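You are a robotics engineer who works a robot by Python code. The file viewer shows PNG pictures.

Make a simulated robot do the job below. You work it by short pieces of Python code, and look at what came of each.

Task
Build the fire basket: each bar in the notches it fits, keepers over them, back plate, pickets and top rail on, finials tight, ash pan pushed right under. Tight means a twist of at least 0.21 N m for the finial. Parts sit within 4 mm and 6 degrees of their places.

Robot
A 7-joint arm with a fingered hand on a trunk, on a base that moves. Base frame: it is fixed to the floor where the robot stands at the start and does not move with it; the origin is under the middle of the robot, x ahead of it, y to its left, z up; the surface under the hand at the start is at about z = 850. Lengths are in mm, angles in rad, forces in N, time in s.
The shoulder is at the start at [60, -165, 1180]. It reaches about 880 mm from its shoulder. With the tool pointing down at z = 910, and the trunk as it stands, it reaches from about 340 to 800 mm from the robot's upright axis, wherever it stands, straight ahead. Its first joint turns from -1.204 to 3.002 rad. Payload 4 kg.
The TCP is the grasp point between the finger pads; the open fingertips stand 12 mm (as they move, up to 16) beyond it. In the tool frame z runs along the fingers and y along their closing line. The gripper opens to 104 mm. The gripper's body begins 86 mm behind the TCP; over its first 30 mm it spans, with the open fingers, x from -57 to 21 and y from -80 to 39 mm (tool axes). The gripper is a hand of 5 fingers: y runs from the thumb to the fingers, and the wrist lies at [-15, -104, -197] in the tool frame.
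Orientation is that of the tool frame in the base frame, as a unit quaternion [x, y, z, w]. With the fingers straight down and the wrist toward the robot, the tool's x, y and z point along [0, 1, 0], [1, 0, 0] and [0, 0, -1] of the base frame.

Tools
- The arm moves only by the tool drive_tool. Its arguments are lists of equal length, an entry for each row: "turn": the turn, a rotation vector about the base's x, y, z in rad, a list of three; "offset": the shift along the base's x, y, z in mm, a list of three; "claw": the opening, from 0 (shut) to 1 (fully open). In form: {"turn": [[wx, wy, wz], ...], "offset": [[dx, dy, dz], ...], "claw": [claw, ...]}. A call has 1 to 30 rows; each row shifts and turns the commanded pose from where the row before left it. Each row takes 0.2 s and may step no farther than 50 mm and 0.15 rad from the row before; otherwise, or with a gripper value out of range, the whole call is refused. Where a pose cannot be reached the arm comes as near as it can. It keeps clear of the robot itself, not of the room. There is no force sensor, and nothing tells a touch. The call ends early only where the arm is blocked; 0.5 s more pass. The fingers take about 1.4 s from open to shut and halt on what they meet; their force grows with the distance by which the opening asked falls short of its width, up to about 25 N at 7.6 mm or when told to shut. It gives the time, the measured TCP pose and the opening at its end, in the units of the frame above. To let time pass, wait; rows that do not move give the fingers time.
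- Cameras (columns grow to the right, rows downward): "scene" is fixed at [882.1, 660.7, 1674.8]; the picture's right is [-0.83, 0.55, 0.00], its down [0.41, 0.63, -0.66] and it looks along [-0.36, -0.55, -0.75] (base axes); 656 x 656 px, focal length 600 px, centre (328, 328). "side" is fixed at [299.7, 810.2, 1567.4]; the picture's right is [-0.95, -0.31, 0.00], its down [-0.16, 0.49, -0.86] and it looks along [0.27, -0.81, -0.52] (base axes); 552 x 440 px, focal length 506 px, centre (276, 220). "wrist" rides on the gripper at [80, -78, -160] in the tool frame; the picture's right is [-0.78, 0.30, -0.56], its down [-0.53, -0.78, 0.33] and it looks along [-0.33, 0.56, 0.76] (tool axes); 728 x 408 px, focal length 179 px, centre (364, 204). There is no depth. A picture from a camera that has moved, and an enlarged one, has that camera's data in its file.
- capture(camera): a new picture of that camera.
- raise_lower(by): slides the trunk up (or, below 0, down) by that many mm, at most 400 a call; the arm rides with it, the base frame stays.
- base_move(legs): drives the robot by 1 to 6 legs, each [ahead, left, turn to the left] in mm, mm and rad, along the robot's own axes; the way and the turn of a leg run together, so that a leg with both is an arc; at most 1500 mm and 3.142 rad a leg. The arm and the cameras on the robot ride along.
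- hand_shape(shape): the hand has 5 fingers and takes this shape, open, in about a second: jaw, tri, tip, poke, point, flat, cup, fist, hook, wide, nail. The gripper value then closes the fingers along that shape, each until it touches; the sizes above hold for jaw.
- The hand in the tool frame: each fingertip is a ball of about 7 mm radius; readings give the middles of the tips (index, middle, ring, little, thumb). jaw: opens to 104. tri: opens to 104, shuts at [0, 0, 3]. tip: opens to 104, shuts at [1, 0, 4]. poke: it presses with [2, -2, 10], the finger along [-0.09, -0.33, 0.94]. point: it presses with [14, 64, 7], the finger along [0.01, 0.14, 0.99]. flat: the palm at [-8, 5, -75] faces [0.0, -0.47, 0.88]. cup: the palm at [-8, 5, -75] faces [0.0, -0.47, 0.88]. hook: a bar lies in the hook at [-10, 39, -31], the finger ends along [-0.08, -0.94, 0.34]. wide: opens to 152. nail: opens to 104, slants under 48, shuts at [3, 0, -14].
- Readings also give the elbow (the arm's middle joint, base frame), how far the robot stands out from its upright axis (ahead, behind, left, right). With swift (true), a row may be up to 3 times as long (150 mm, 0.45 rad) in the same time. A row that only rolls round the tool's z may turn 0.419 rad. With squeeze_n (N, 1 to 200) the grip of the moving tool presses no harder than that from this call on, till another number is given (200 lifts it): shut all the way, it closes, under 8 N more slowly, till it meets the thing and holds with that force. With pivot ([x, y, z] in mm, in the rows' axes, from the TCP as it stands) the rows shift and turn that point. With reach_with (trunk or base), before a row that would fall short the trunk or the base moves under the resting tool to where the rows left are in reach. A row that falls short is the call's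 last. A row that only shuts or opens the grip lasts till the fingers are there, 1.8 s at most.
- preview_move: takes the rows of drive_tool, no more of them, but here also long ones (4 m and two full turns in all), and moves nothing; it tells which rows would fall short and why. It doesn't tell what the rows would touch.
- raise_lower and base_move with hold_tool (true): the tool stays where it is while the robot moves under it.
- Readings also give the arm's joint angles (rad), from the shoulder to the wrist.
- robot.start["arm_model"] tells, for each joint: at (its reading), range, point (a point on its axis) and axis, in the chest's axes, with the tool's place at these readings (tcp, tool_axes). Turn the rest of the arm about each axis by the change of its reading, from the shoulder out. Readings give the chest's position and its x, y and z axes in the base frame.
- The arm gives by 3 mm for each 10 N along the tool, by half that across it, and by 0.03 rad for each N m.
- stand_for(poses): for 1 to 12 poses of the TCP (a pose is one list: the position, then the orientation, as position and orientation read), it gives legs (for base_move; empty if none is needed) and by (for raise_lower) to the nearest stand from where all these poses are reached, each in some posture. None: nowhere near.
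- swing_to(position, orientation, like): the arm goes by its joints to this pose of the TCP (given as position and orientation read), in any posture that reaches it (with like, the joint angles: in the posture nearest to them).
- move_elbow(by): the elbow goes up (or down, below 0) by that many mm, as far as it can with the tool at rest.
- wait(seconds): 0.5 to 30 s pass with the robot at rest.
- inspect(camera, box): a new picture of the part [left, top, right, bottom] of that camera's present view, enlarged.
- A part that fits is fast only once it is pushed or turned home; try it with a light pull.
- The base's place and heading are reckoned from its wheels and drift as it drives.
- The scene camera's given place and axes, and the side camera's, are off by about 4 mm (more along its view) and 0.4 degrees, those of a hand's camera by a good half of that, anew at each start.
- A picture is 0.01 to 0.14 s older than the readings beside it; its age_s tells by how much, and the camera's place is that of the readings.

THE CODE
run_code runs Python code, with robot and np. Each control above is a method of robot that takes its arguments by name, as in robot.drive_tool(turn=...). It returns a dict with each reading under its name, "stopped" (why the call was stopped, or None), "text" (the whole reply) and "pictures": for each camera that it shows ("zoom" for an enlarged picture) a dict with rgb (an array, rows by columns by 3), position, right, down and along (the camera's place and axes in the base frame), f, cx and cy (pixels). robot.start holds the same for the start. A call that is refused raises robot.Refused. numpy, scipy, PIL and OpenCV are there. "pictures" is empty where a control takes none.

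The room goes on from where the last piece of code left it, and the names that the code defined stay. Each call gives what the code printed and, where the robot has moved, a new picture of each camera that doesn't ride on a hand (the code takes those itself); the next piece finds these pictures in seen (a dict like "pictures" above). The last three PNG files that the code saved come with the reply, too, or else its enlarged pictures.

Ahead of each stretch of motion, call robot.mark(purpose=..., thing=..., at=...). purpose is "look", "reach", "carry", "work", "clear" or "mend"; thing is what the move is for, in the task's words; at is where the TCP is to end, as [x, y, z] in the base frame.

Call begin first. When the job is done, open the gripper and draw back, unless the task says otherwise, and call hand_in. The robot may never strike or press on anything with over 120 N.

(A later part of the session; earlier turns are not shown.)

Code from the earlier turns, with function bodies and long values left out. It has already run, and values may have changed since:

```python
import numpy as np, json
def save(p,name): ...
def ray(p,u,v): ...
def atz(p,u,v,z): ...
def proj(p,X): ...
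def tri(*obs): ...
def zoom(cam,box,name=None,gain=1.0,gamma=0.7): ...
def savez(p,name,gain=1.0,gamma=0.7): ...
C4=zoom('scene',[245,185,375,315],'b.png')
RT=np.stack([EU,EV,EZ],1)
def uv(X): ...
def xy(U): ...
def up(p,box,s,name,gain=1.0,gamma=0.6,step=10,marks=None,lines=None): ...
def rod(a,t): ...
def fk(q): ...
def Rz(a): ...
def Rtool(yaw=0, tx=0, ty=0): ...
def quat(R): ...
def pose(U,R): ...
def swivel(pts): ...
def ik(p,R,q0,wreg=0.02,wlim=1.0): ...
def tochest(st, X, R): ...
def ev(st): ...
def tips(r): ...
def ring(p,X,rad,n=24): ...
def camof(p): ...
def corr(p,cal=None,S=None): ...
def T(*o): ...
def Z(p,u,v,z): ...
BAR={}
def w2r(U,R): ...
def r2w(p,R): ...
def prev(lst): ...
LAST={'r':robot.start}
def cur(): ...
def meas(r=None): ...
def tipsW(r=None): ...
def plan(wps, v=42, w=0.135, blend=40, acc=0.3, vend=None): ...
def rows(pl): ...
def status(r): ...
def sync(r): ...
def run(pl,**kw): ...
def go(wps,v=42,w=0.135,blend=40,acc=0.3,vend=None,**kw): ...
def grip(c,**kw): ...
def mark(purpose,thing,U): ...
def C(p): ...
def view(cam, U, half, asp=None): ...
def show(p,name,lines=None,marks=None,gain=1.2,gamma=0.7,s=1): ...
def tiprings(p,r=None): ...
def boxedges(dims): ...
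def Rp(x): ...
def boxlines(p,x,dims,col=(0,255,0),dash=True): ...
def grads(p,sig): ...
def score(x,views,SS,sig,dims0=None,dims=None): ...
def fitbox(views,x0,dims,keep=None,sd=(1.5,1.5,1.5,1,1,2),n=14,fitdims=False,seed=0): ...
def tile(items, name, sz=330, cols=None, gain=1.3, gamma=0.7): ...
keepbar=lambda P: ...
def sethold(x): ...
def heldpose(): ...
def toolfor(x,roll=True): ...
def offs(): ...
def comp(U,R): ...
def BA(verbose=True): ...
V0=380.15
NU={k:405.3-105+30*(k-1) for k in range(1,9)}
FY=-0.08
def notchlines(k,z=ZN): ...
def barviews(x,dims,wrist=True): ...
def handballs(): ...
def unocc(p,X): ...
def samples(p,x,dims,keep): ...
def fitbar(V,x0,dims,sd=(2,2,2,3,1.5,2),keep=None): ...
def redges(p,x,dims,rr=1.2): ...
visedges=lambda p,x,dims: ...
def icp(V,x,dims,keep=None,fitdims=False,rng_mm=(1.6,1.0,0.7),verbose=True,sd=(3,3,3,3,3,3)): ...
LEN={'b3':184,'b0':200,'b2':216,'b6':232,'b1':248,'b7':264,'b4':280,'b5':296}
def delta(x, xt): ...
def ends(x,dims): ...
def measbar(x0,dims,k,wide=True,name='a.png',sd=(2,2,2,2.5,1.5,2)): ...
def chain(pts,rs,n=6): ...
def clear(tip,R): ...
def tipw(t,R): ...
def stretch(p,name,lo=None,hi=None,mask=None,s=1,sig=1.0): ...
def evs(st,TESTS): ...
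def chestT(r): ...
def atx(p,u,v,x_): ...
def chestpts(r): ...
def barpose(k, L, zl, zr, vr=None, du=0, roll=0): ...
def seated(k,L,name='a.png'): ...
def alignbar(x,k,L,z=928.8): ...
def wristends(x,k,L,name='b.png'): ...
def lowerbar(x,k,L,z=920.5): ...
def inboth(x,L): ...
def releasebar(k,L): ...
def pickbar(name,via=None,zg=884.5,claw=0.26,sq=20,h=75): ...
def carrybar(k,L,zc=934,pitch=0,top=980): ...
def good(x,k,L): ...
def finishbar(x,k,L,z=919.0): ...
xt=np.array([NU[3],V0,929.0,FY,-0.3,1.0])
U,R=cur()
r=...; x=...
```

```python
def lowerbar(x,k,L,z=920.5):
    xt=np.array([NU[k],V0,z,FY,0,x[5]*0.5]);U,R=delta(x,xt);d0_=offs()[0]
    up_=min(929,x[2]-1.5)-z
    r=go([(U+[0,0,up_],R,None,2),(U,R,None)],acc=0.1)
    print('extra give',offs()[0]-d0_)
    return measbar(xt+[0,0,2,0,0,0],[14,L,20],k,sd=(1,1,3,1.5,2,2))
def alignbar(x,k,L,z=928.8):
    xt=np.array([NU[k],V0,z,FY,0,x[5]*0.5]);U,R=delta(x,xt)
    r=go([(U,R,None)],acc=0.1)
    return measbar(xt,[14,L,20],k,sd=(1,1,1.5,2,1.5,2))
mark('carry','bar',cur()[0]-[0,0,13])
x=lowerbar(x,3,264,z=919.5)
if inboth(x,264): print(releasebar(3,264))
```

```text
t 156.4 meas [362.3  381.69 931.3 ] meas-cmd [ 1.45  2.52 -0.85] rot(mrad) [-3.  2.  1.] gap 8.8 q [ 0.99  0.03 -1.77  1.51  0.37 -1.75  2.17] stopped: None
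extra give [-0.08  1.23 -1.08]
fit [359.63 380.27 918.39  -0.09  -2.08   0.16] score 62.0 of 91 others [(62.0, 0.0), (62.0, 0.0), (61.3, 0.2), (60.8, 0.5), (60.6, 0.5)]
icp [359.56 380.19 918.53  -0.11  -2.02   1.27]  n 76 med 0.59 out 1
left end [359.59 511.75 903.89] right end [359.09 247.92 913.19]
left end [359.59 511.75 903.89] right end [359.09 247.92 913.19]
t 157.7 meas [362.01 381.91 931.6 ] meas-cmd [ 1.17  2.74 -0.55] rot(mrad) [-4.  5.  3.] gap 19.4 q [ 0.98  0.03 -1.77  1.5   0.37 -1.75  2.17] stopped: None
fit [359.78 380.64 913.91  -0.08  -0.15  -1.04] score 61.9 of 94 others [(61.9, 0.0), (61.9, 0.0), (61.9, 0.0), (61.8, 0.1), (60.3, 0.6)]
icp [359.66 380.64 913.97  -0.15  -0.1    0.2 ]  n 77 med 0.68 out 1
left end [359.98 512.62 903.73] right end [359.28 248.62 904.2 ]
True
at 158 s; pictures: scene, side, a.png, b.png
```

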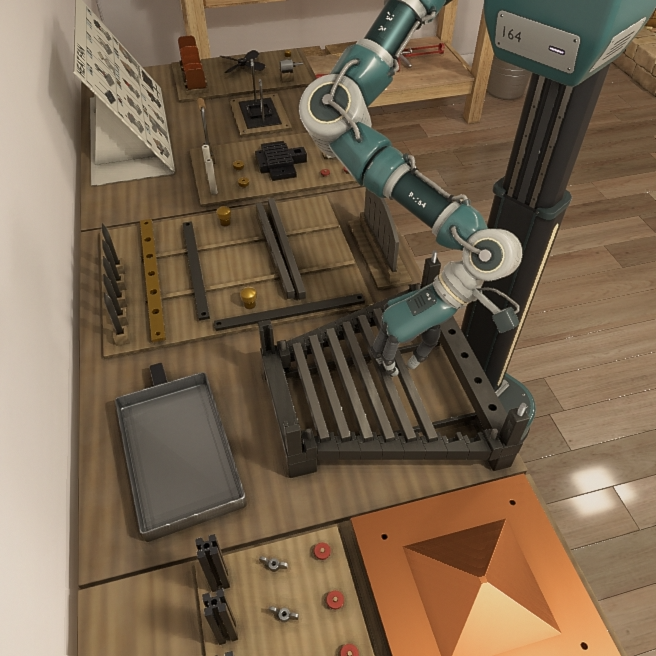

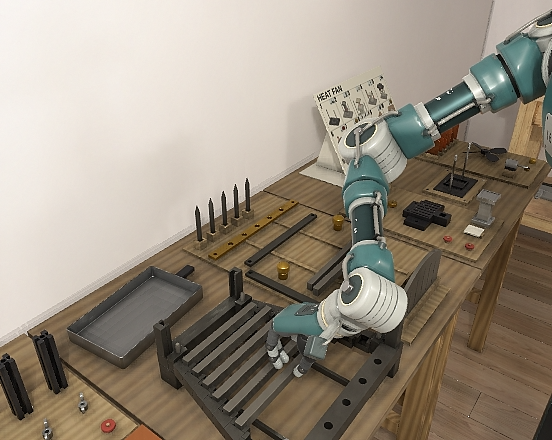

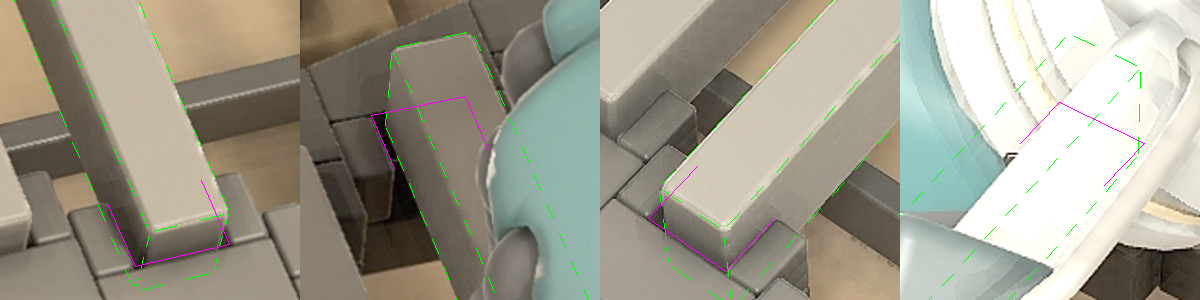

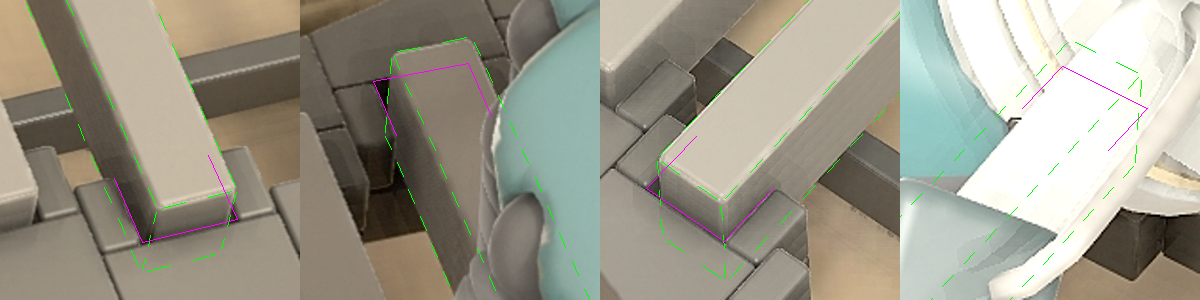

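```python
for k in['b4','b5']:
    d1=[14,LEN[k],20];V1,E1_=barviews(BAR[k]['x'],d1,False)
    BAR[k]['x']=icp(V1[:2],BAR[k]['x']*[1,1,0,1,0,0]+[0,0,874,0,0,0],d1,sd=(3,3,0.1,3,0.03,0.2));ends(BAR[k]['x'],d1)
print('battens',Z(C4,380,216,864),Z(C4,420,407,864))
Va=view('scene',[470,-10,874],190);show(Va,'a.png',boxlines(Va,BAR['b4']['x'],[14,280,20])+boxlines(Va,BAR['b5']['x'],[14,296,20]))
```

```text
icp [489.56  -8.8  874.     1.49  -0.    -0.16]  n 100 med 0.19 out 0
left end [485.94 131.15 864.  ] right end [ 493.24 -148.75  864.  ]
icp [465.58  -8.44 874.01  -0.1   -0.01  -0.24]  n 102 med 0.18 out 4
left end [465.89 139.56 863.98] right end [ 465.36 -156.44  864.04]
battens [380.45 -56.62 864.  ] [394.83  60.76 864.  ]
at 158 s; pictures: a.png
```

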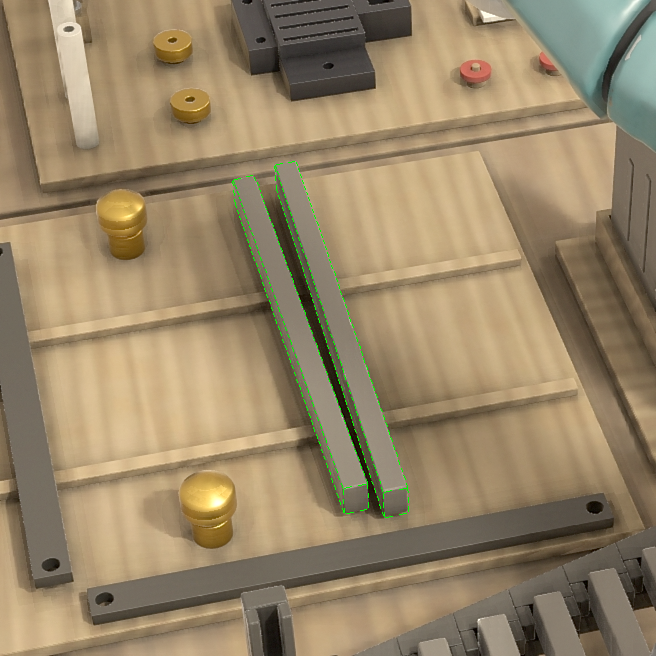

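```python
Rh_=Rtool(0,0,8);IT=np.array([8.8,29.5,4.2])
def idx(t,R=Rh_): return np.array(t,float)-(RT.T@R)@IT
U,R=cur()
mark('reach','longest bar',idx([482,-157,875]))
r=go([(U+[0,-3,60],R,0.18,35),([420,120,985],Rtool(0,0,4),0.35,90),(idx([481.5,-158,950]),Rh_,0.45,50),(idx([481.5,-158,896]),Rh_,0.45)],vend=0.4)
print(tipsW(),r['fingertips'])
Va=view('scene',[470,-150,885],60);Vb=view('side',[470,-150,885],60);Vc=view('wrist',[475,-145,884],70)
for p,n in [(Va,'a.png'),(Vb,'b.png'),(Vc,'c.png')]: show(p,n,tiprings(p)+boxlines(p,BAR['b5']['x'],[14,296,20]))
```

```text
t 162.7 meas [ 452.19 -165.97  898.2 ] meas-cmd [ 0.19  1.33 -0.73] rot(mrad) [-1.  1.  1.] gap 45.3 q [ 0.89  1.6  -2.13  2.03 -0.47 -0.7   2.49] stopped: None
[[ 481.68 -156.37  894.66]
 [ 482.19 -174.5   892.93]
 [ 444.88 -198.56  950.8 ]
 [ 443.59 -210.09  954.54]
 [ 421.19 -166.03  895.6 ]] [[9.0, 29.5, 4.8], [-9.2, 30.0, 4.0], [-25.0, -7.4, -56.6], [-35.9, -8.7, -61.9], [-0.4, -31.0, 2.6]]
at 163 s; pictures: scene, side, a.png, b.png, c.png
```

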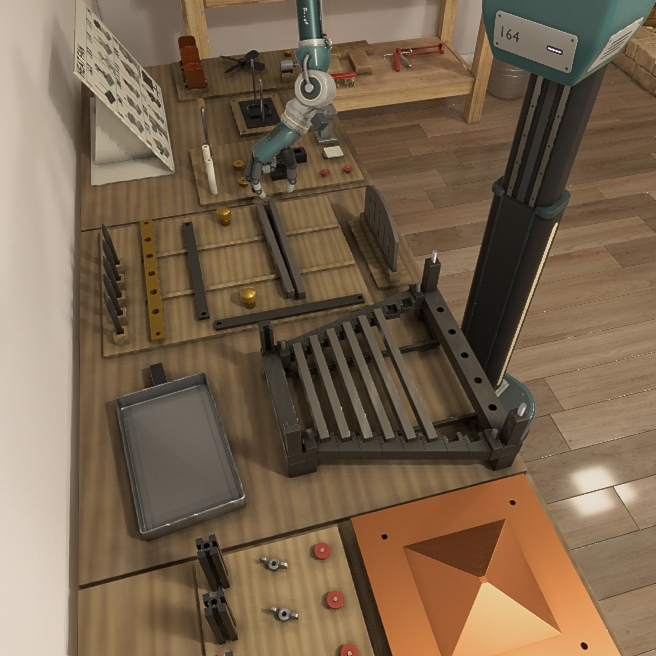

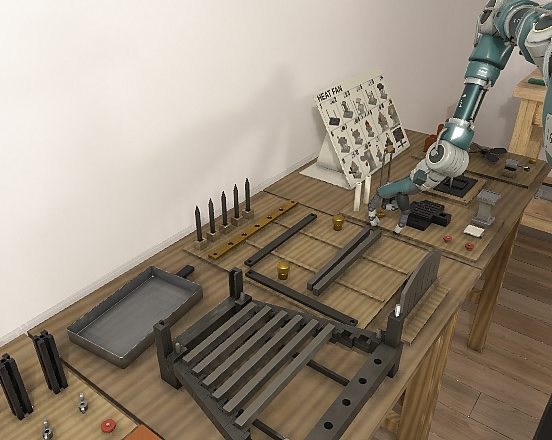

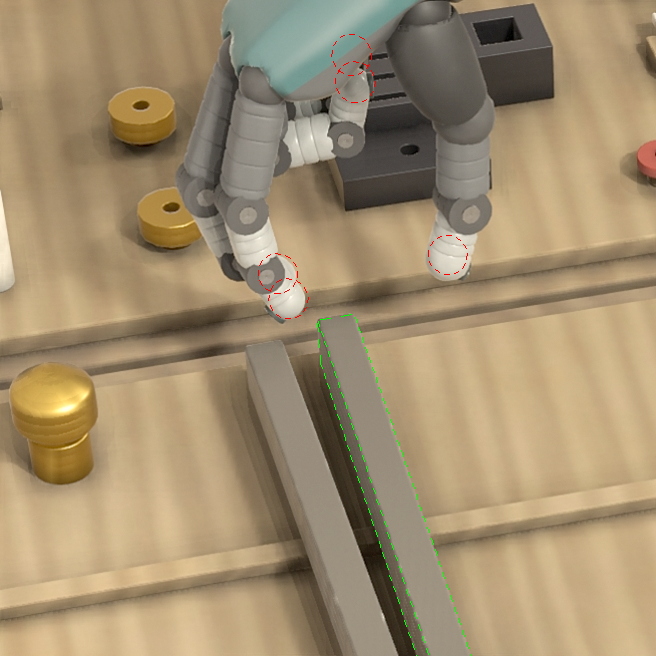

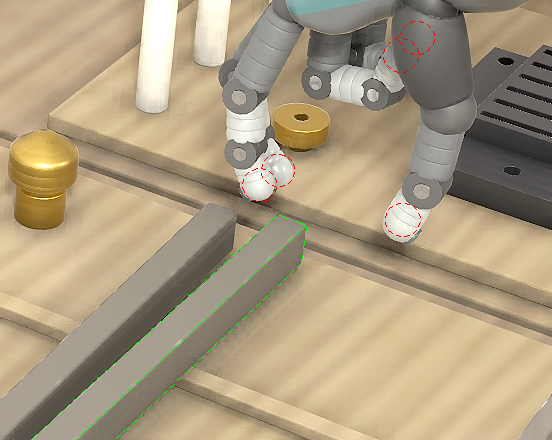

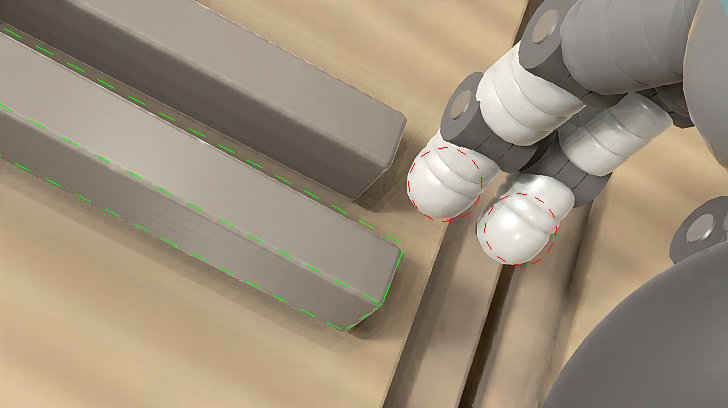

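```python
r=go([(idx([481.5,-158.4,878.5]),Rh_,0.45)],acc=0.2)
mark('work','longest bar',idx([441,-152.5,878.5]))
r=go([(idx([470,-156,878.5]),Rh_,0.45,6),(idx([441,-152.5,878.5]),Rh_,0.45)],v=8,acc=0.4)
print(tipsW()[0])
Va=view('scene',[470,-10,874],190);show(Va,'a.png',tiprings(Va))
Vb=view('side',[470,-10,874],190);show(Vb,'b.png',tiprings(Vb))
```

```text
t 163.7 meas [ 452.16 -166.19  881.5 ] meas-cmd [0.16 1.51 0.07] rot(mrad) [-1.  1.  1.] gap 45.3 q [ 0.87  1.54 -2.15  1.97 -0.51 -0.72  2.56] stopped: None
t 166.0 meas [ 412.37 -160.45  880.3 ] meas-cmd [ 0.87  1.35 -1.13] rot(mrad) [-0. -2. -1.] gap 45.4 q [ 0.8   1.53 -2.18  2.05 -0.59 -0.84  2.61] stopped: None
[ 441.88 -150.9   876.84]
at 166 s; pictures: scene, side, a.png, b.png
```

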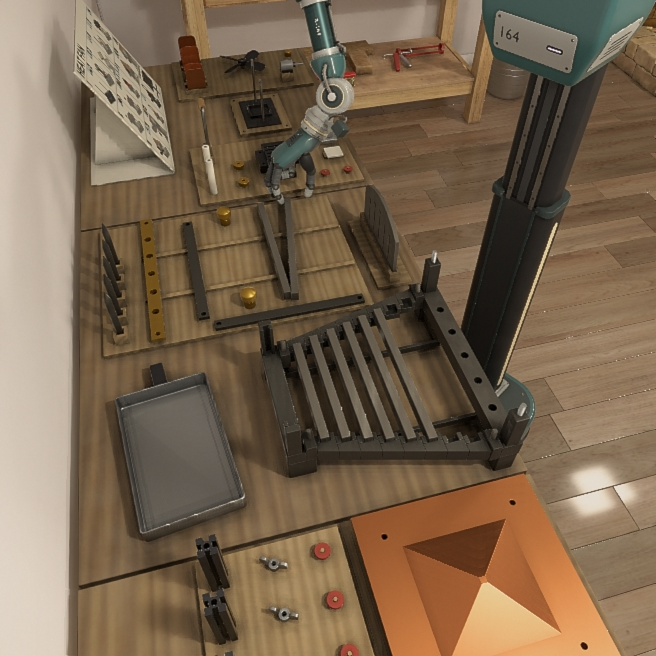

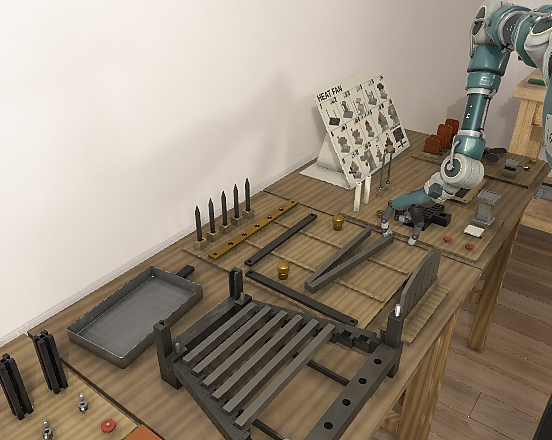

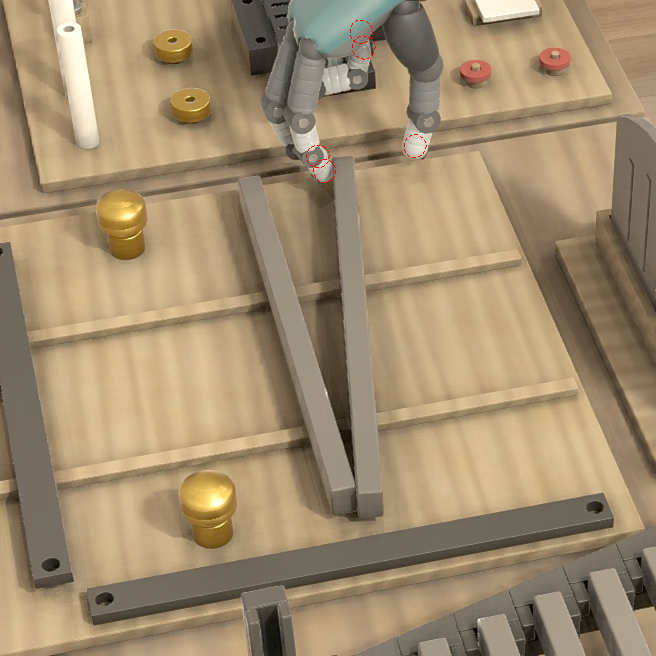

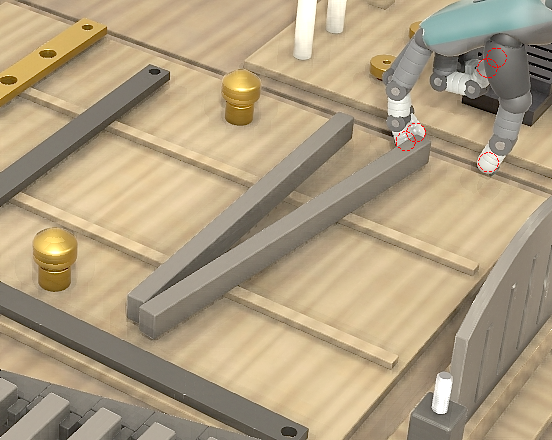

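```python
def frompts(a,b):
    d=a-b;return np.r_[(a+b)[:2]/2,874,np.degrees(np.arctan2(-d[0],d[1])),0,0]
g4=frompts(Z(Va,343,490,884),Z(Va,249,178,884));g5=frompts(Z(Va,370,492,884),Z(Va,344,158,884));print(g4,g5)
items=[]
for k,g in[('b4',g4),('b5',g5)]:
    d1=[14,LEN[k],20];V1,E1_=barviews(g,d1,False)
    BAR[k]['x']=icp(V1,g,d1,sd=(3,3,0.1,3,0.03,0.2));ends(BAR[k]['x'],d1)
    items+=[(V1[j],E1_[j],24,boxlines(V1[j],BAR[k]['x'],d1)) for j in range(4)]
tile(items,'a.png',cols=4,sz=250)
```

```text
[491.41  -7.18 874.    -0.56   0.     0.  ] [454.16  -6.97 874.    -9.86   0.     0.  ]
icp [491.11  -8.48 874.02  -0.47  -0.07  -0.31]  n 192 med 0.41 out 13
left end [492.31 131.5  863.85] right end [ 490.01 -148.49  864.2 ]
icp [454.35  -8.4  873.6   -9.74  -0.01  -0.13]  n 185 med 0.57 out 22
left end [479.42 137.46 863.58] right end [ 429.33 -154.27  863.62]
at 166 s; pictures: a.png
```

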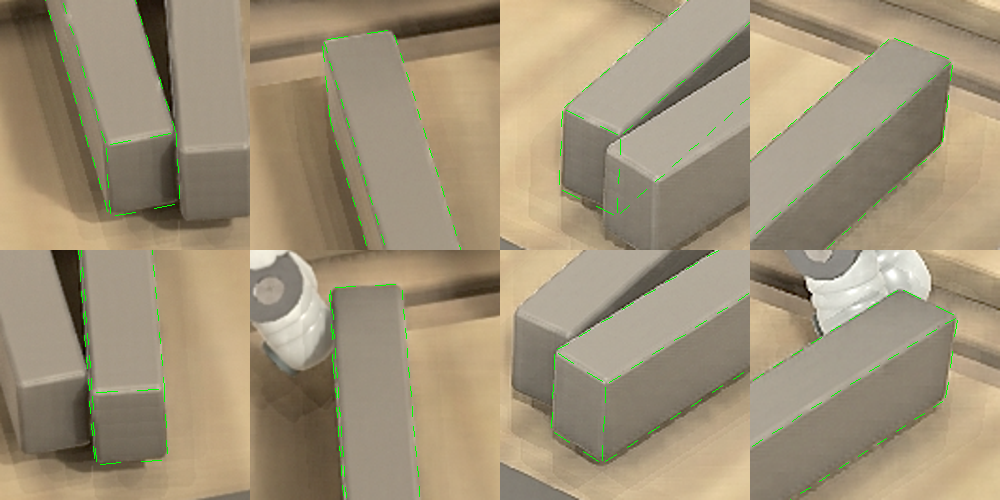

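```python
def carrybar(k,L,zc=934,pitch=0,top=980,du=0):
    U,R=cur();x=heldpose()
    Uh,Rh=delta(x,np.array([NU[k],V0,zc,FY,pitch,0]))
    mark('carry','bar',Uh-[0,0,zc-919])
    r=go([(U+[du,0,60],R,None,35),([max(Uh[0]*0.4+U[0]*0.6,375),130,top],Rh,None,70),([Uh[0]+8,Uh[1]-25,top],Rh,None,40),(Uh,Rh,None)],acc=0.25,vend=0.4)
    print(r['fingertips'])
    return measbar(heldpose(),[14,L,20],k,sd=(2,2,3,3,3,3))
U,R=cur();xb=BAR['b4']['x'].copy();xb[4:]=0;Rk=Rtool(xb[3]);g=np.array([492.3,xb[1]-1.2,884.3])
mark('reach','bar',g)
r=go([(U+[4,0,40],R,0.42,20),(g+[0,-10,45],Rk,0.21,25),(g+[0,0,18],Rk,0.21,8),(g,Rk,0.21)],v=35,vend=0.4)
print(tipsW())
r=grip(0.035,squeeze_n=200);print(r['fingertips'])
r=robot.wait(seconds=1.0);LAST['r']=r;print(r['finger_gap'],r['fingertips'])
sethold(xb)
x=carrybar(2,280,zc=936,du=3)
```

```text
t 168.9 meas [493.18 -10.87 883.4 ] meas-cmd [ 0.88 -1.19 -0.9 ] rot(mrad) [1. 2. 1.] gap 20.5 q [ 0.9   1.16 -1.89  2.    0.07 -1.13  2.09] stopped: None
[[511.04  -2.39 879.88]
 [511.11 -19.89 879.26]
 [485.69 -35.88 939.98]
 [484.32 -46.78 945.27]
 [473.77 -11.42 880.33]]
t 170.2 meas [493.28 -11.15 883.  ] meas-cmd [ 0.98 -1.47 -1.3 ] rot(mrad) [ 1.  2. -3.] gap 9.9 q [ 0.9   1.16 -1.89  2.    0.07 -1.13  2.09] stopped: None
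[[10.5, 10.2, 4.8], [-8.5, 10.5, 2.9], [-24.4, -7.1, -61.0], [-36.6, -6.8, -67.2], [0.4, -12.3, 1.3]]
9.2 [[8.2, 11.1, 4.9], [-7.5, 11.6, 3.4], [-25.4, -3.7, -65.3], [-37.5, -5.4, -70.3], [-0.4, -13.3, 1.1]]
in hand [ 2.17 -2.02  9.18]
t 175.5 meas [333.14 379.61 946.3 ] meas-cmd [1.64 0.65 0.02] rot(mrad) [-2.  4.  1.] gap 9.2 q [ 0.97  0.02 -1.71  1.57  0.43 -1.8   2.13] stopped: None
[[8.2, 11.1, 4.9], [-7.5, 11.6, 3.4], [-25.4, -3.7, -65.3], [-37.5, -5.4, -70.3], [-0.4, -13.3, 1.1]]
fit [331.73 379.9  936.61   0.2   -1.14   0.41] score 67.2 of 91 others [(67.2, 0.0), (67.2, 0.0), (67.2, 0.0), (67.2, 0.0), (67.2, 0.0)]
icp [331.7  379.68 936.6    0.15  -1.05   1.44]  n 80 med 0.62 out 0
left end [331.07 519.47 924.04] right end [331.82 239.52 929.17]
at 175 s; pictures: scene, side, a.png
```

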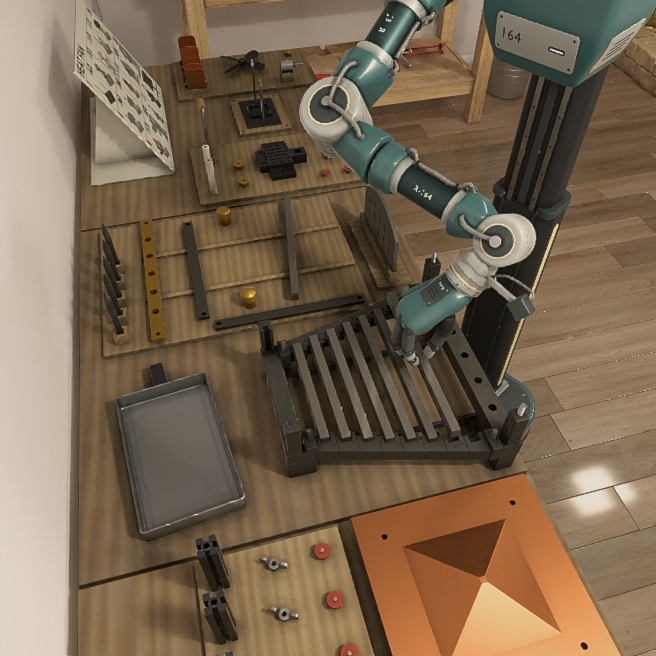

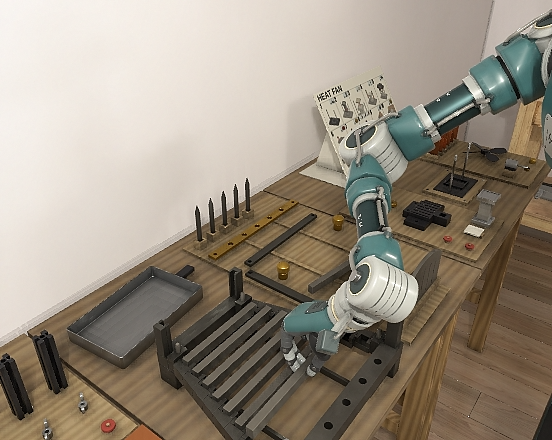

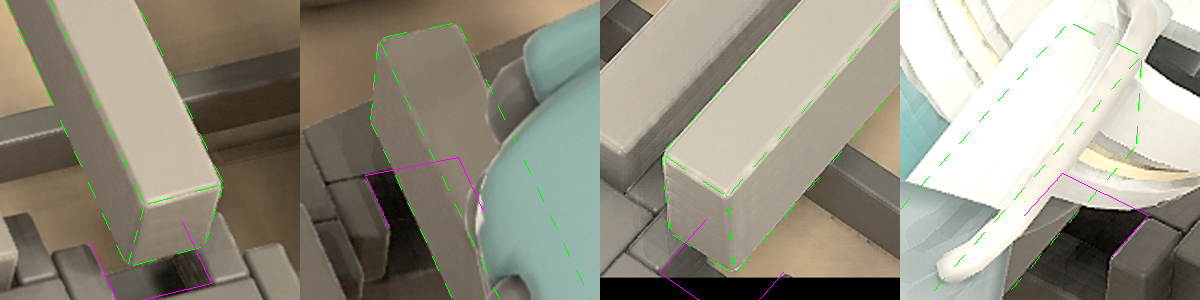

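```python
x,ok=finishbar(x,2,280,z=920);print(ok)
```

```text
left end [331.07 519.47 924.04] right end [331.82 239.52 929.17]
end error 1.72 v -0.47
t 176.6 meas [330.42 379.85 937.  ] meas-cmd [ 0.44  0.6  -1.46] rot(mrad) [-1.  5. -2.] gap 9.2 q [ 0.95  0.02 -1.72  1.56  0.39 -1.78  2.15] stopped: None
fit [329.68 381.3  928.21   0.15   0.09   0.1 ] score 66.3 of 88 others [(66.3, 0.0), (66.3, 0.0), (66.3, 0.0), (66.3, 0.0), (66.2, 0.0)]
icp [329.62 381.14 928.13   0.07   0.15   1.47]  n 79 med 0.51 out 0
left end [329.19 521.17 918.51] right end [329.54 241.17 917.75]
left end [329.19 521.17 918.51] right end [329.54 241.17 917.75]
end error 1.31 v 0.99
t 177.6 meas [329.86 379.35 928.9 ] meas-cmd [-0.66  1.05 -1.44] rot(mrad) [-6.  1.  3.] gap 9.2 q [ 0.94  0.01 -1.74  1.54  0.38 -1.78  2.15] stopped: None
extra give [-1.11  0.46  0.02]
fit [330.29 380.73 920.37  -0.03  -0.25  -0.8 ] score 64.3 of 84 others [(64.3, 0.0), (64.3, 0.0), (64.3, 0.0), (64.3, 0.0), (64.3, 0.0)]
icp [330.24 380.76 920.35  -0.08  -0.24   0.49]  n 73 med 0.52 out 1
left end [330.35 520.71 909.77] right end [329.97 240.72 910.94]
left end [330.35 520.71 909.77] right end [329.97 240.72 910.94]
t 179.4 meas [330.08 379.   928.8 ] meas-cmd [-0.44  0.7  -1.54] rot(mrad) [-3. -1.  1.] gap 17.8 q [ 0.94  0.01 -1.74  1.53  0.37 -1.78  2.15] stopped: None
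fit [329.63 381.15 913.9   -0.1   -0.12  -0.95] score 58.3 of 81 others [(58.3, 0.0), (58.3, 0.0), (57.8, 0.2), (56.1, 0.7), (55.0, 0.9)]
icp [329.57 381.39 913.95  -0.1   -0.15   0.84]  n 65 med 0.4 out 1
left end [329.67 521.36 903.59] right end [329.17 241.36 904.32]
True
at 179 s; pictures: scene, side, a.png, b.png
```

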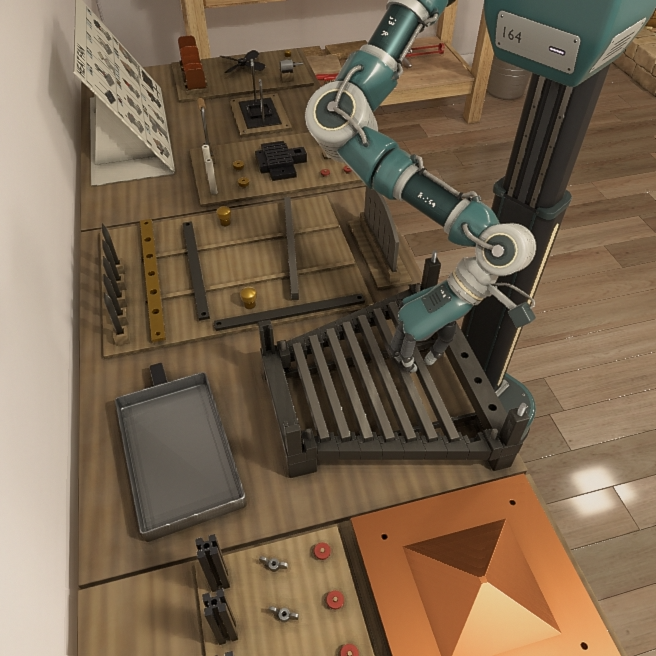

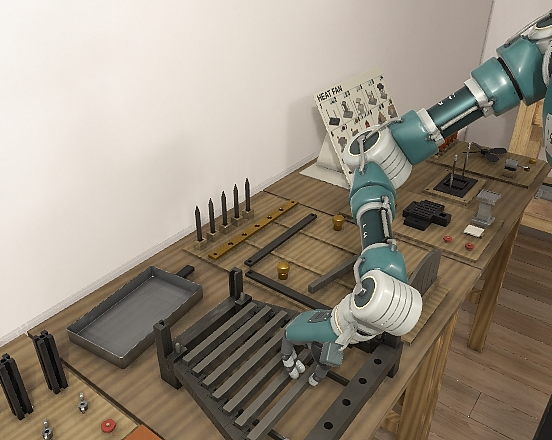

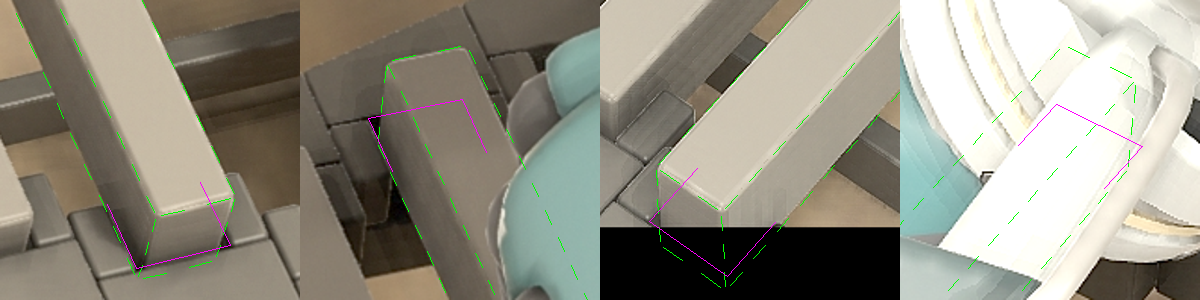

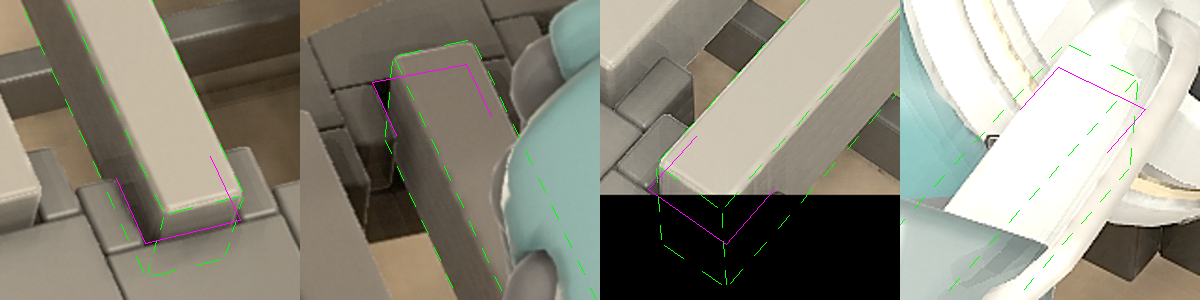

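```python
def pickbar(name,via=None,zg=884.3,claw=0.26,h=75):
    xb=BAR[name]['x'].copy();xb[4:]=0;Rk=Rtool(xb[3],0,0);g=np.array([xb[0]+0.3,xb[1]-0.3,zg])
    mark('reach','bar',g)
    r=go((via or [])+[(g+[0,0,h],Rk,claw,50),(g,Rk,claw)],vend=0.4)
    r=grip(0.035,squeeze_n=200)
    r=robot.wait(seconds=1.0);LAST['r']=r;print(r['finger_gap'],r['fingertips'])
    sethold(xb);return r
d1=[14,296,20];V1,E1_=barviews(BAR['b5']['x'],d1,False)
BAR['b5']['x']=icp(V1[:2],BAR['b5']['x']*[1,1,0,1,0,0]+[0,0,874,0,0,0],d1,sd=(3,3,0.1,3,0.03,0.2))
tile([(V1[j],E1_[j],24,boxlines(V1[j],BAR['b5']['x'],d1)) for j in range(2)],'b.png',sz=250)
U,R=cur()
pickbar('b5',via=[(U+[0,-3,60],R,0.18,35),([400,170,985],Rtool(-4),0.26,80)],h=70)
x=carrybar(1,296,zc=938);wristends(x,1,296,'c.png')
```

```text
icp [454.43  -7.78 874.01  -9.75  -0.01  -0.22]  n 97 med 0.55 out 0
t 183.9 meas [455.45  -6.86 883.3 ] meas-cmd [ 0.72  1.22 -1.  ] rot(mrad) [-2.  1.  3.] gap 27.4 q [ 0.86  1.11 -1.9   2.08  0.09 -1.33  2.25] stopped: None
t 185.4 meas [455.19  -6.74 882.8 ] meas-cmd [ 0.46  1.34 -1.5 ] rot(mrad) [1. 2. 5.] gap 8.1 q [ 0.86  1.11 -1.9   2.08  0.09 -1.33  2.26] stopped: None
8.2 [[9.2, 9.7, 3.4], [-9.5, 9.9, 4.7], [-25.6, -5.3, -65.4], [-37.6, -5.5, -70.3], [-1.1, -12.9, 3.2]]
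in hand [-0.98 -0.63  8.89]
t 190.8 meas [301.96 380.74 947.3 ] meas-cmd [ 1.31  0.84 -0.99] rot(mrad) [-3. -0. -3.] gap 8.5 q [ 0.92 -0.02 -1.7   1.58  0.38 -1.87  2.14] stopped: None
[[7.6, 10.4, 3.4], [-9.5, 9.9, 4.7], [-25.6, -3.6, -65.7], [-37.6, -5.5, -70.3], [-1.1, -12.9, 3.2]]
fit [300.55 379.8  937.34  -1.29  -0.18  -0.18] score 59.1 of 77 others [(59.1, 0.0), (59.1, 0.0), (59.1, 0.1), (57.4, 0.6), (44.7, 3.1)]
icp [300.5  379.42 937.09  -1.32  -0.14   1.36]  n 68 med 0.42 out 0
left end [303.66 527.37 926.72] right end [296.87 231.44 927.46]
at 191 s; pictures: scene, side, b.png, a.png, c.png
```

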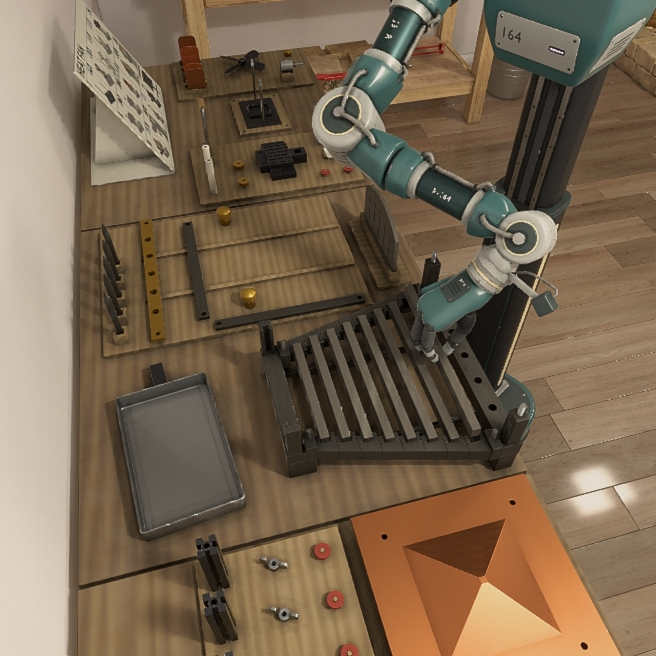

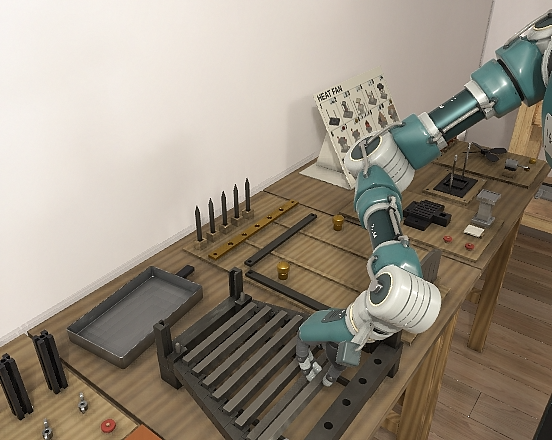

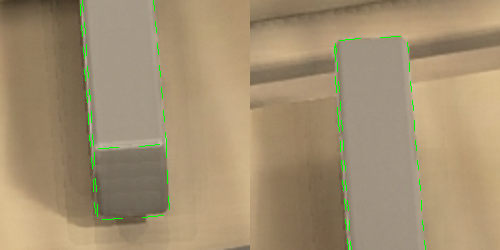

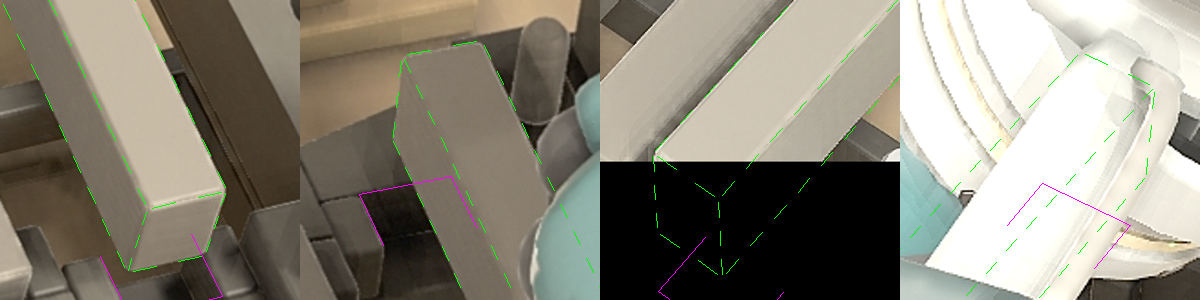

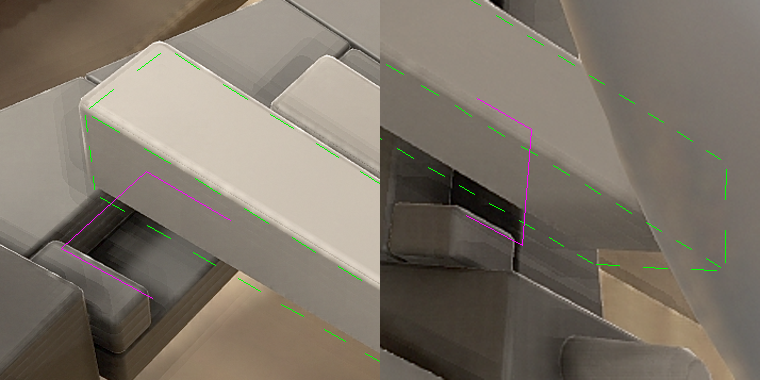

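```python
x,ok=finishbar(x,1,296,z=920);print(ok)
```

```text
left end [303.66 527.37 926.72] right end [296.87 231.44 927.46]
end error 3.23 v -0.73
t 192.0 meas [301.45 381.95 939.1 ] meas-cmd [ 1.15  1.34 -0.9 ] rot(mrad) [-1.  3. -0.] gap 8.5 q [ 0.91 -0.02 -1.72  1.57  0.36 -1.84  2.14] stopped: None
fit [299.97 380.57 928.8    0.28  -0.11   0.35] score 58.0 of 76 others [(58.0, 0.0), (58.0, 0.0), (58.0, 0.0), (58.0, 0.0), (58.0, 0.0)]
icp [299.89 380.26 928.69   0.21  -0.04   1.12]  n 69 med 0.4 out 3
left end [299.14 528.25 918.6 ] right end [300.25 232.25 918.79]
left end [299.14 528.25 918.6 ] right end [300.25 232.25 918.79]
end error 1.36 v 0.11
t 192.9 meas [301.39 382.77 934.6 ] meas-cmd [0.79 2.28 3.29] rot(mrad) [-1.  3.  2.] gap 8.6 q [ 0.91 -0.03 -1.72  1.55  0.35 -1.83  2.14] stopped: None
extra give [-0.36  0.94  4.19]
fit [300.   379.72 925.97   1.35  -0.06  -0.66] score 56.9 of 74 others [(56.9, 0.0), (56.9, 0.0), (56.9, 0.0), (56.9, 0.0), (56.9, 0.0)]
icp [299.91 379.29 925.75   1.3   -0.03   0.43]  n 68 med 0.41 out 0
left end [296.47 527.25 915.66] right end [303.21 231.32 915.83]
left end [296.47 527.25 915.66] right end [303.21 231.32 915.83]
False
at 193 s; pictures: scene, side, a.png
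```

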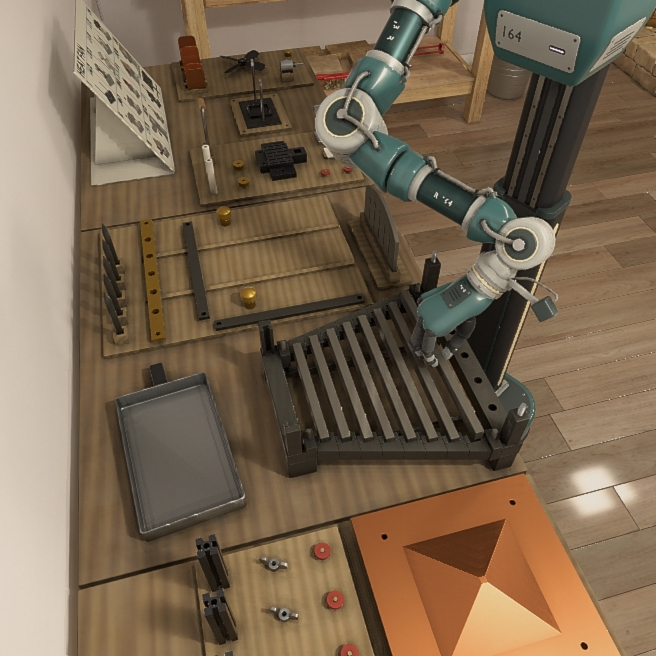

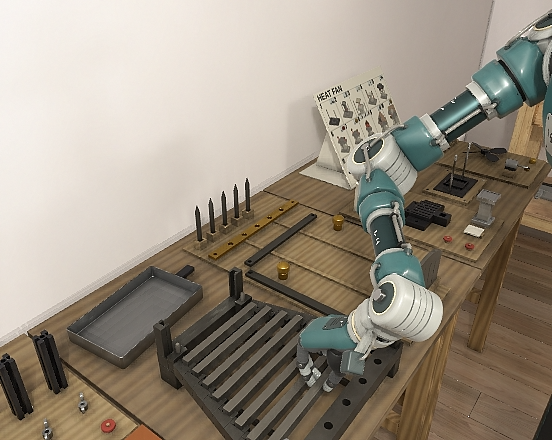

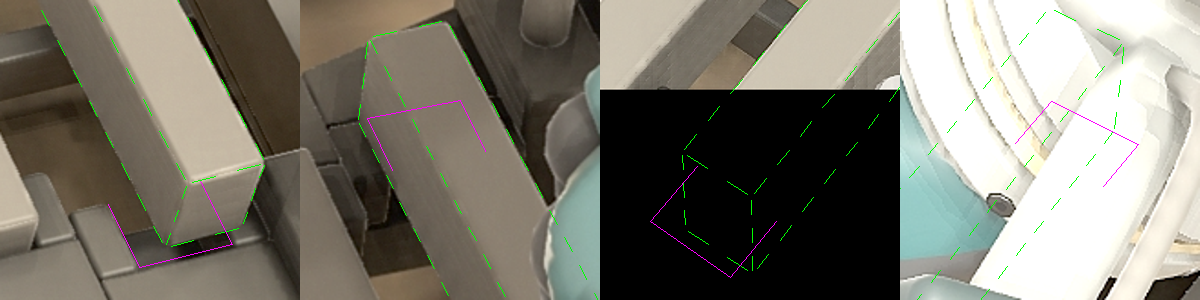

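```python
def settle(x,dims,k,n=4,t=0.5,tol=0.15,fn=None):
    for i in range(n):
        r=robot.wait(seconds=t);LAST['r']=r
        x2=(fn or (lambda x_:measbar(x_,dims,k,sd=(1,1,1.5,2.5,1.5,2))))(x)
        d=abs(x2[3]-x[3]);x=x2
        if d<tol: break
    return x
mark('mend','bar',cur()[0])
U,R=cur()
xc=x-[0,0,5.7,0,0,0]
U2,R2=delta(xc,np.array([NU[1],V0,929.0,FY,0,0]))
r=go([(U+[0,0,8],R,None,2),(U2,R2,None)],acc=0.08)
x=measbar(np.array([NU[1],V0,929.0,FY,0,0]),[14,296,20],1,sd=(1,1,1.5,2.5,1.5,2))
x=settle(x,[14,296,20],1);good(x,1,296)
```

```text
t 194.5 meas [302.87 384.   938.3 ] meas-cmd [ 1.94  2.68 -1.97] rot(mrad) [ 1.  1. -1.] gap 8.2 q [ 0.85 -0.03 -1.67  1.55  0.28 -1.88  2.1 ] stopped: None
fit [300.5  381.07 928.25   1.38   0.88  -2.5 ] score 59.7 of 76 others [(59.7, 0.0), (59.7, 0.0), (59.7, 0.0), (59.7, 0.0), (58.8, 0.7)]
icp [300.44 380.66 928.05   1.34   0.88  -1.49]  n 69 med 0.46 out 1
left end [297.24 528.77 920.34] right end [304.16 232.88 915.77]
fit [300.45 381.02 928.3    1.42   0.88  -2.44] score 60.5 of 77 others [(60.5, 0.0), (60.5, 0.0), (60.5, 0.0), (60.5, 0.0), (59.5, 0.6)]
icp [300.4  380.6  928.1    1.37   0.91  -1.32]  n 70 med 0.45 out 1
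left end [297.09 528.7  920.44] right end [304.16 232.83 915.76]
left end [297.09 528.7  920.44] right end [304.16 232.83 915.76]
end error 4.06 v 0.45
at 195 s; pictures: scene, side, a.png
```

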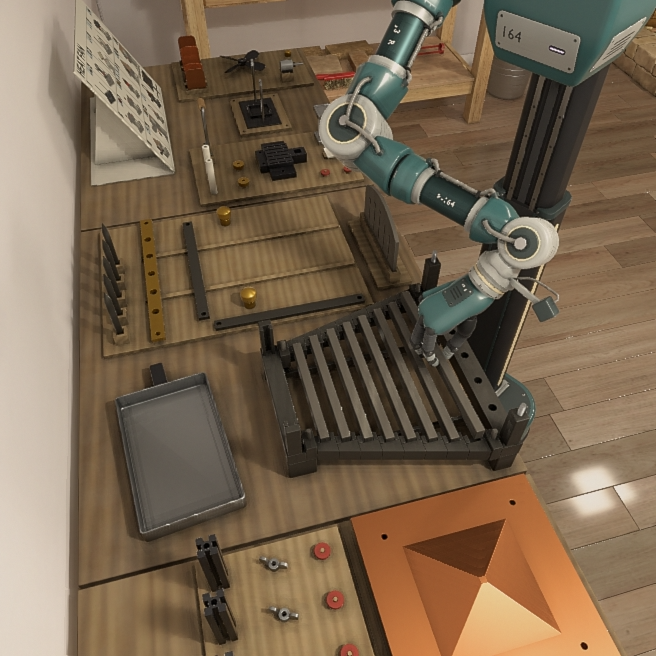

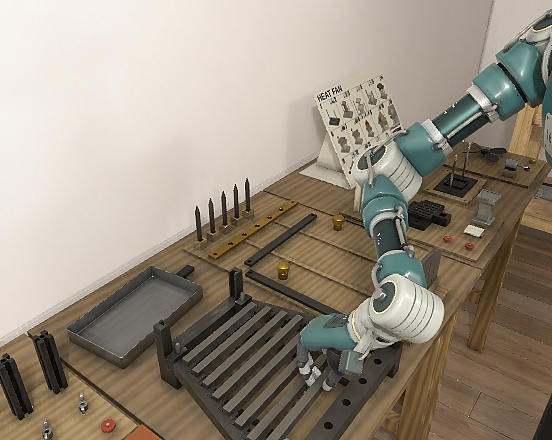

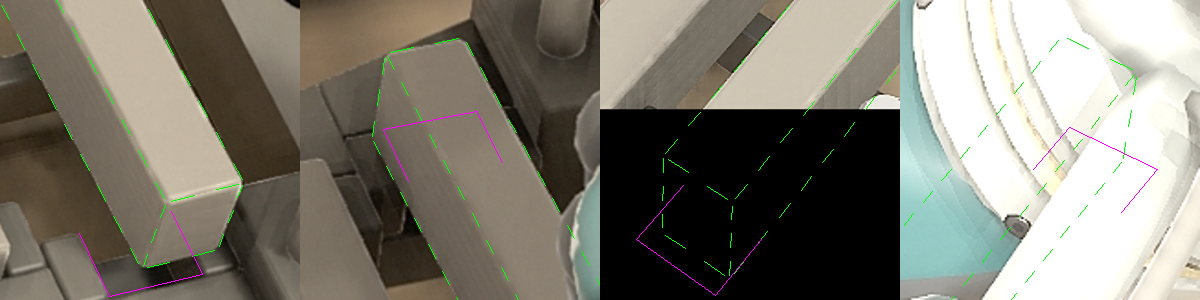

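```python
U,R=cur()
Rm=RT@Rp([0,0,0,0,-1.2,0])@RT.T@R
r=go([(U+[1.7,-0.4,0],R,None,0.5),(U+[1.7,-0.4,-4.8],Rm,None)],acc=0.06)
x=measbar(np.array([302.2,V0,923.6,0.7,-0.9,0]),[14,296,20],1,sd=(1,1,1.5,1.5,1.5,2))
```

```text
t 196.2 meas [303.41 383.02 933.9 ] meas-cmd [ 0.78  2.1  -1.57] rot(mrad) [-0. -2.  2.] gap 8.9 q [ 0.85 -0.04 -1.67  1.52  0.29 -1.87  2.09] stopped: None
fit [302.16 380.99 923.76   0.91  -0.89  -2.27] score 59.7 of 74 others [(59.7, 0.0), (59.7, 0.0), (59.7, 0.0), (59.7, 0.0), (59.7, 0.1)]
icp [302.1  380.7  923.56   0.87  -0.9   -1.05]  n 69 med 0.47 out 0
left end [300.05 528.51 911.24] right end [304.53 232.58 915.89]
at 196 s; pictures: scene, side, a.png
```

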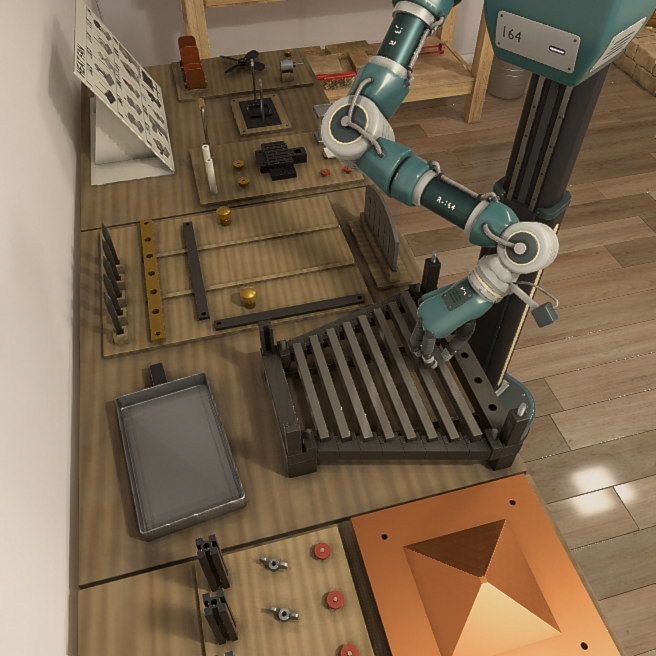

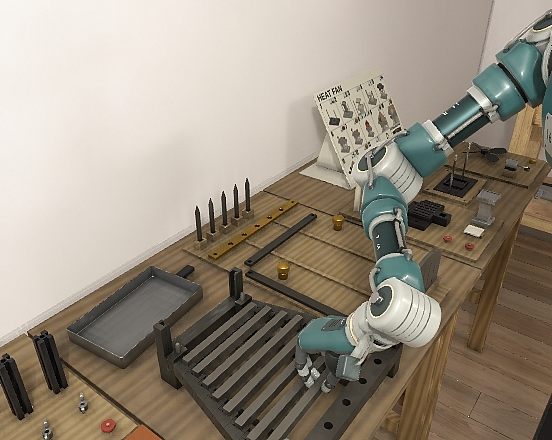

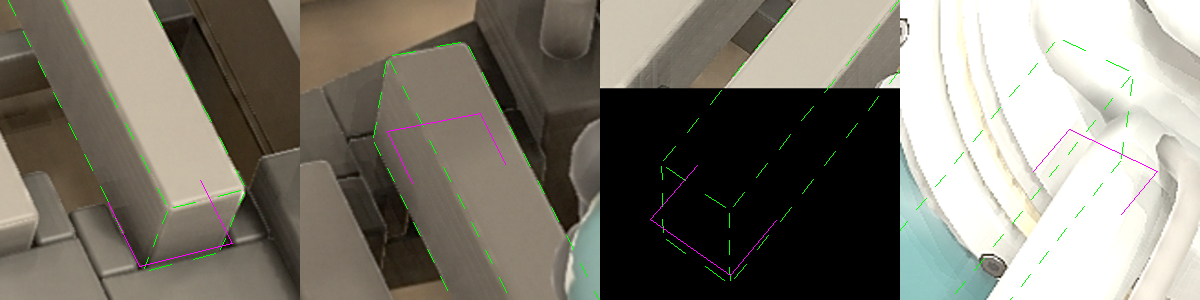

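```python
U,R=cur()
Rm=RT@Rp([0,0,0,0,-1.1,0])@RT.T@R
r=go([(U+[-1.9,0,0],Rm,None)],acc=0.05)
x=measbar(np.array([300.3,V0,923.4,0.1,-1.6,0]),[14,296,20],1,sd=(1,1,1.5,1.5,1.5,2))
```

```text
t 197.2 meas [301.86 382.93 935.3 ] meas-cmd [ 1.13  2.01 -0.17] rot(mrad) [-1.  0. -0.] gap 8.9 q [ 0.85 -0.05 -1.67  1.51  0.3  -1.89  2.08] stopped: None
fit [300.83 381.03 923.94   0.56  -0.87  -1.41] score 58.1 of 73 others [(58.1, 0.0), (58.1, 0.0), (58.1, 0.0), (58.1, 0.0), (58.1, 0.0)]
icp [300.75 380.82 923.91   0.52  -0.87  -1.05]  n 68 med 0.45 out 1
left end [299.59 528.64 911.67] right end [302.27 232.69 916.15]
at 197 s; pictures: scene, side, a.png
```

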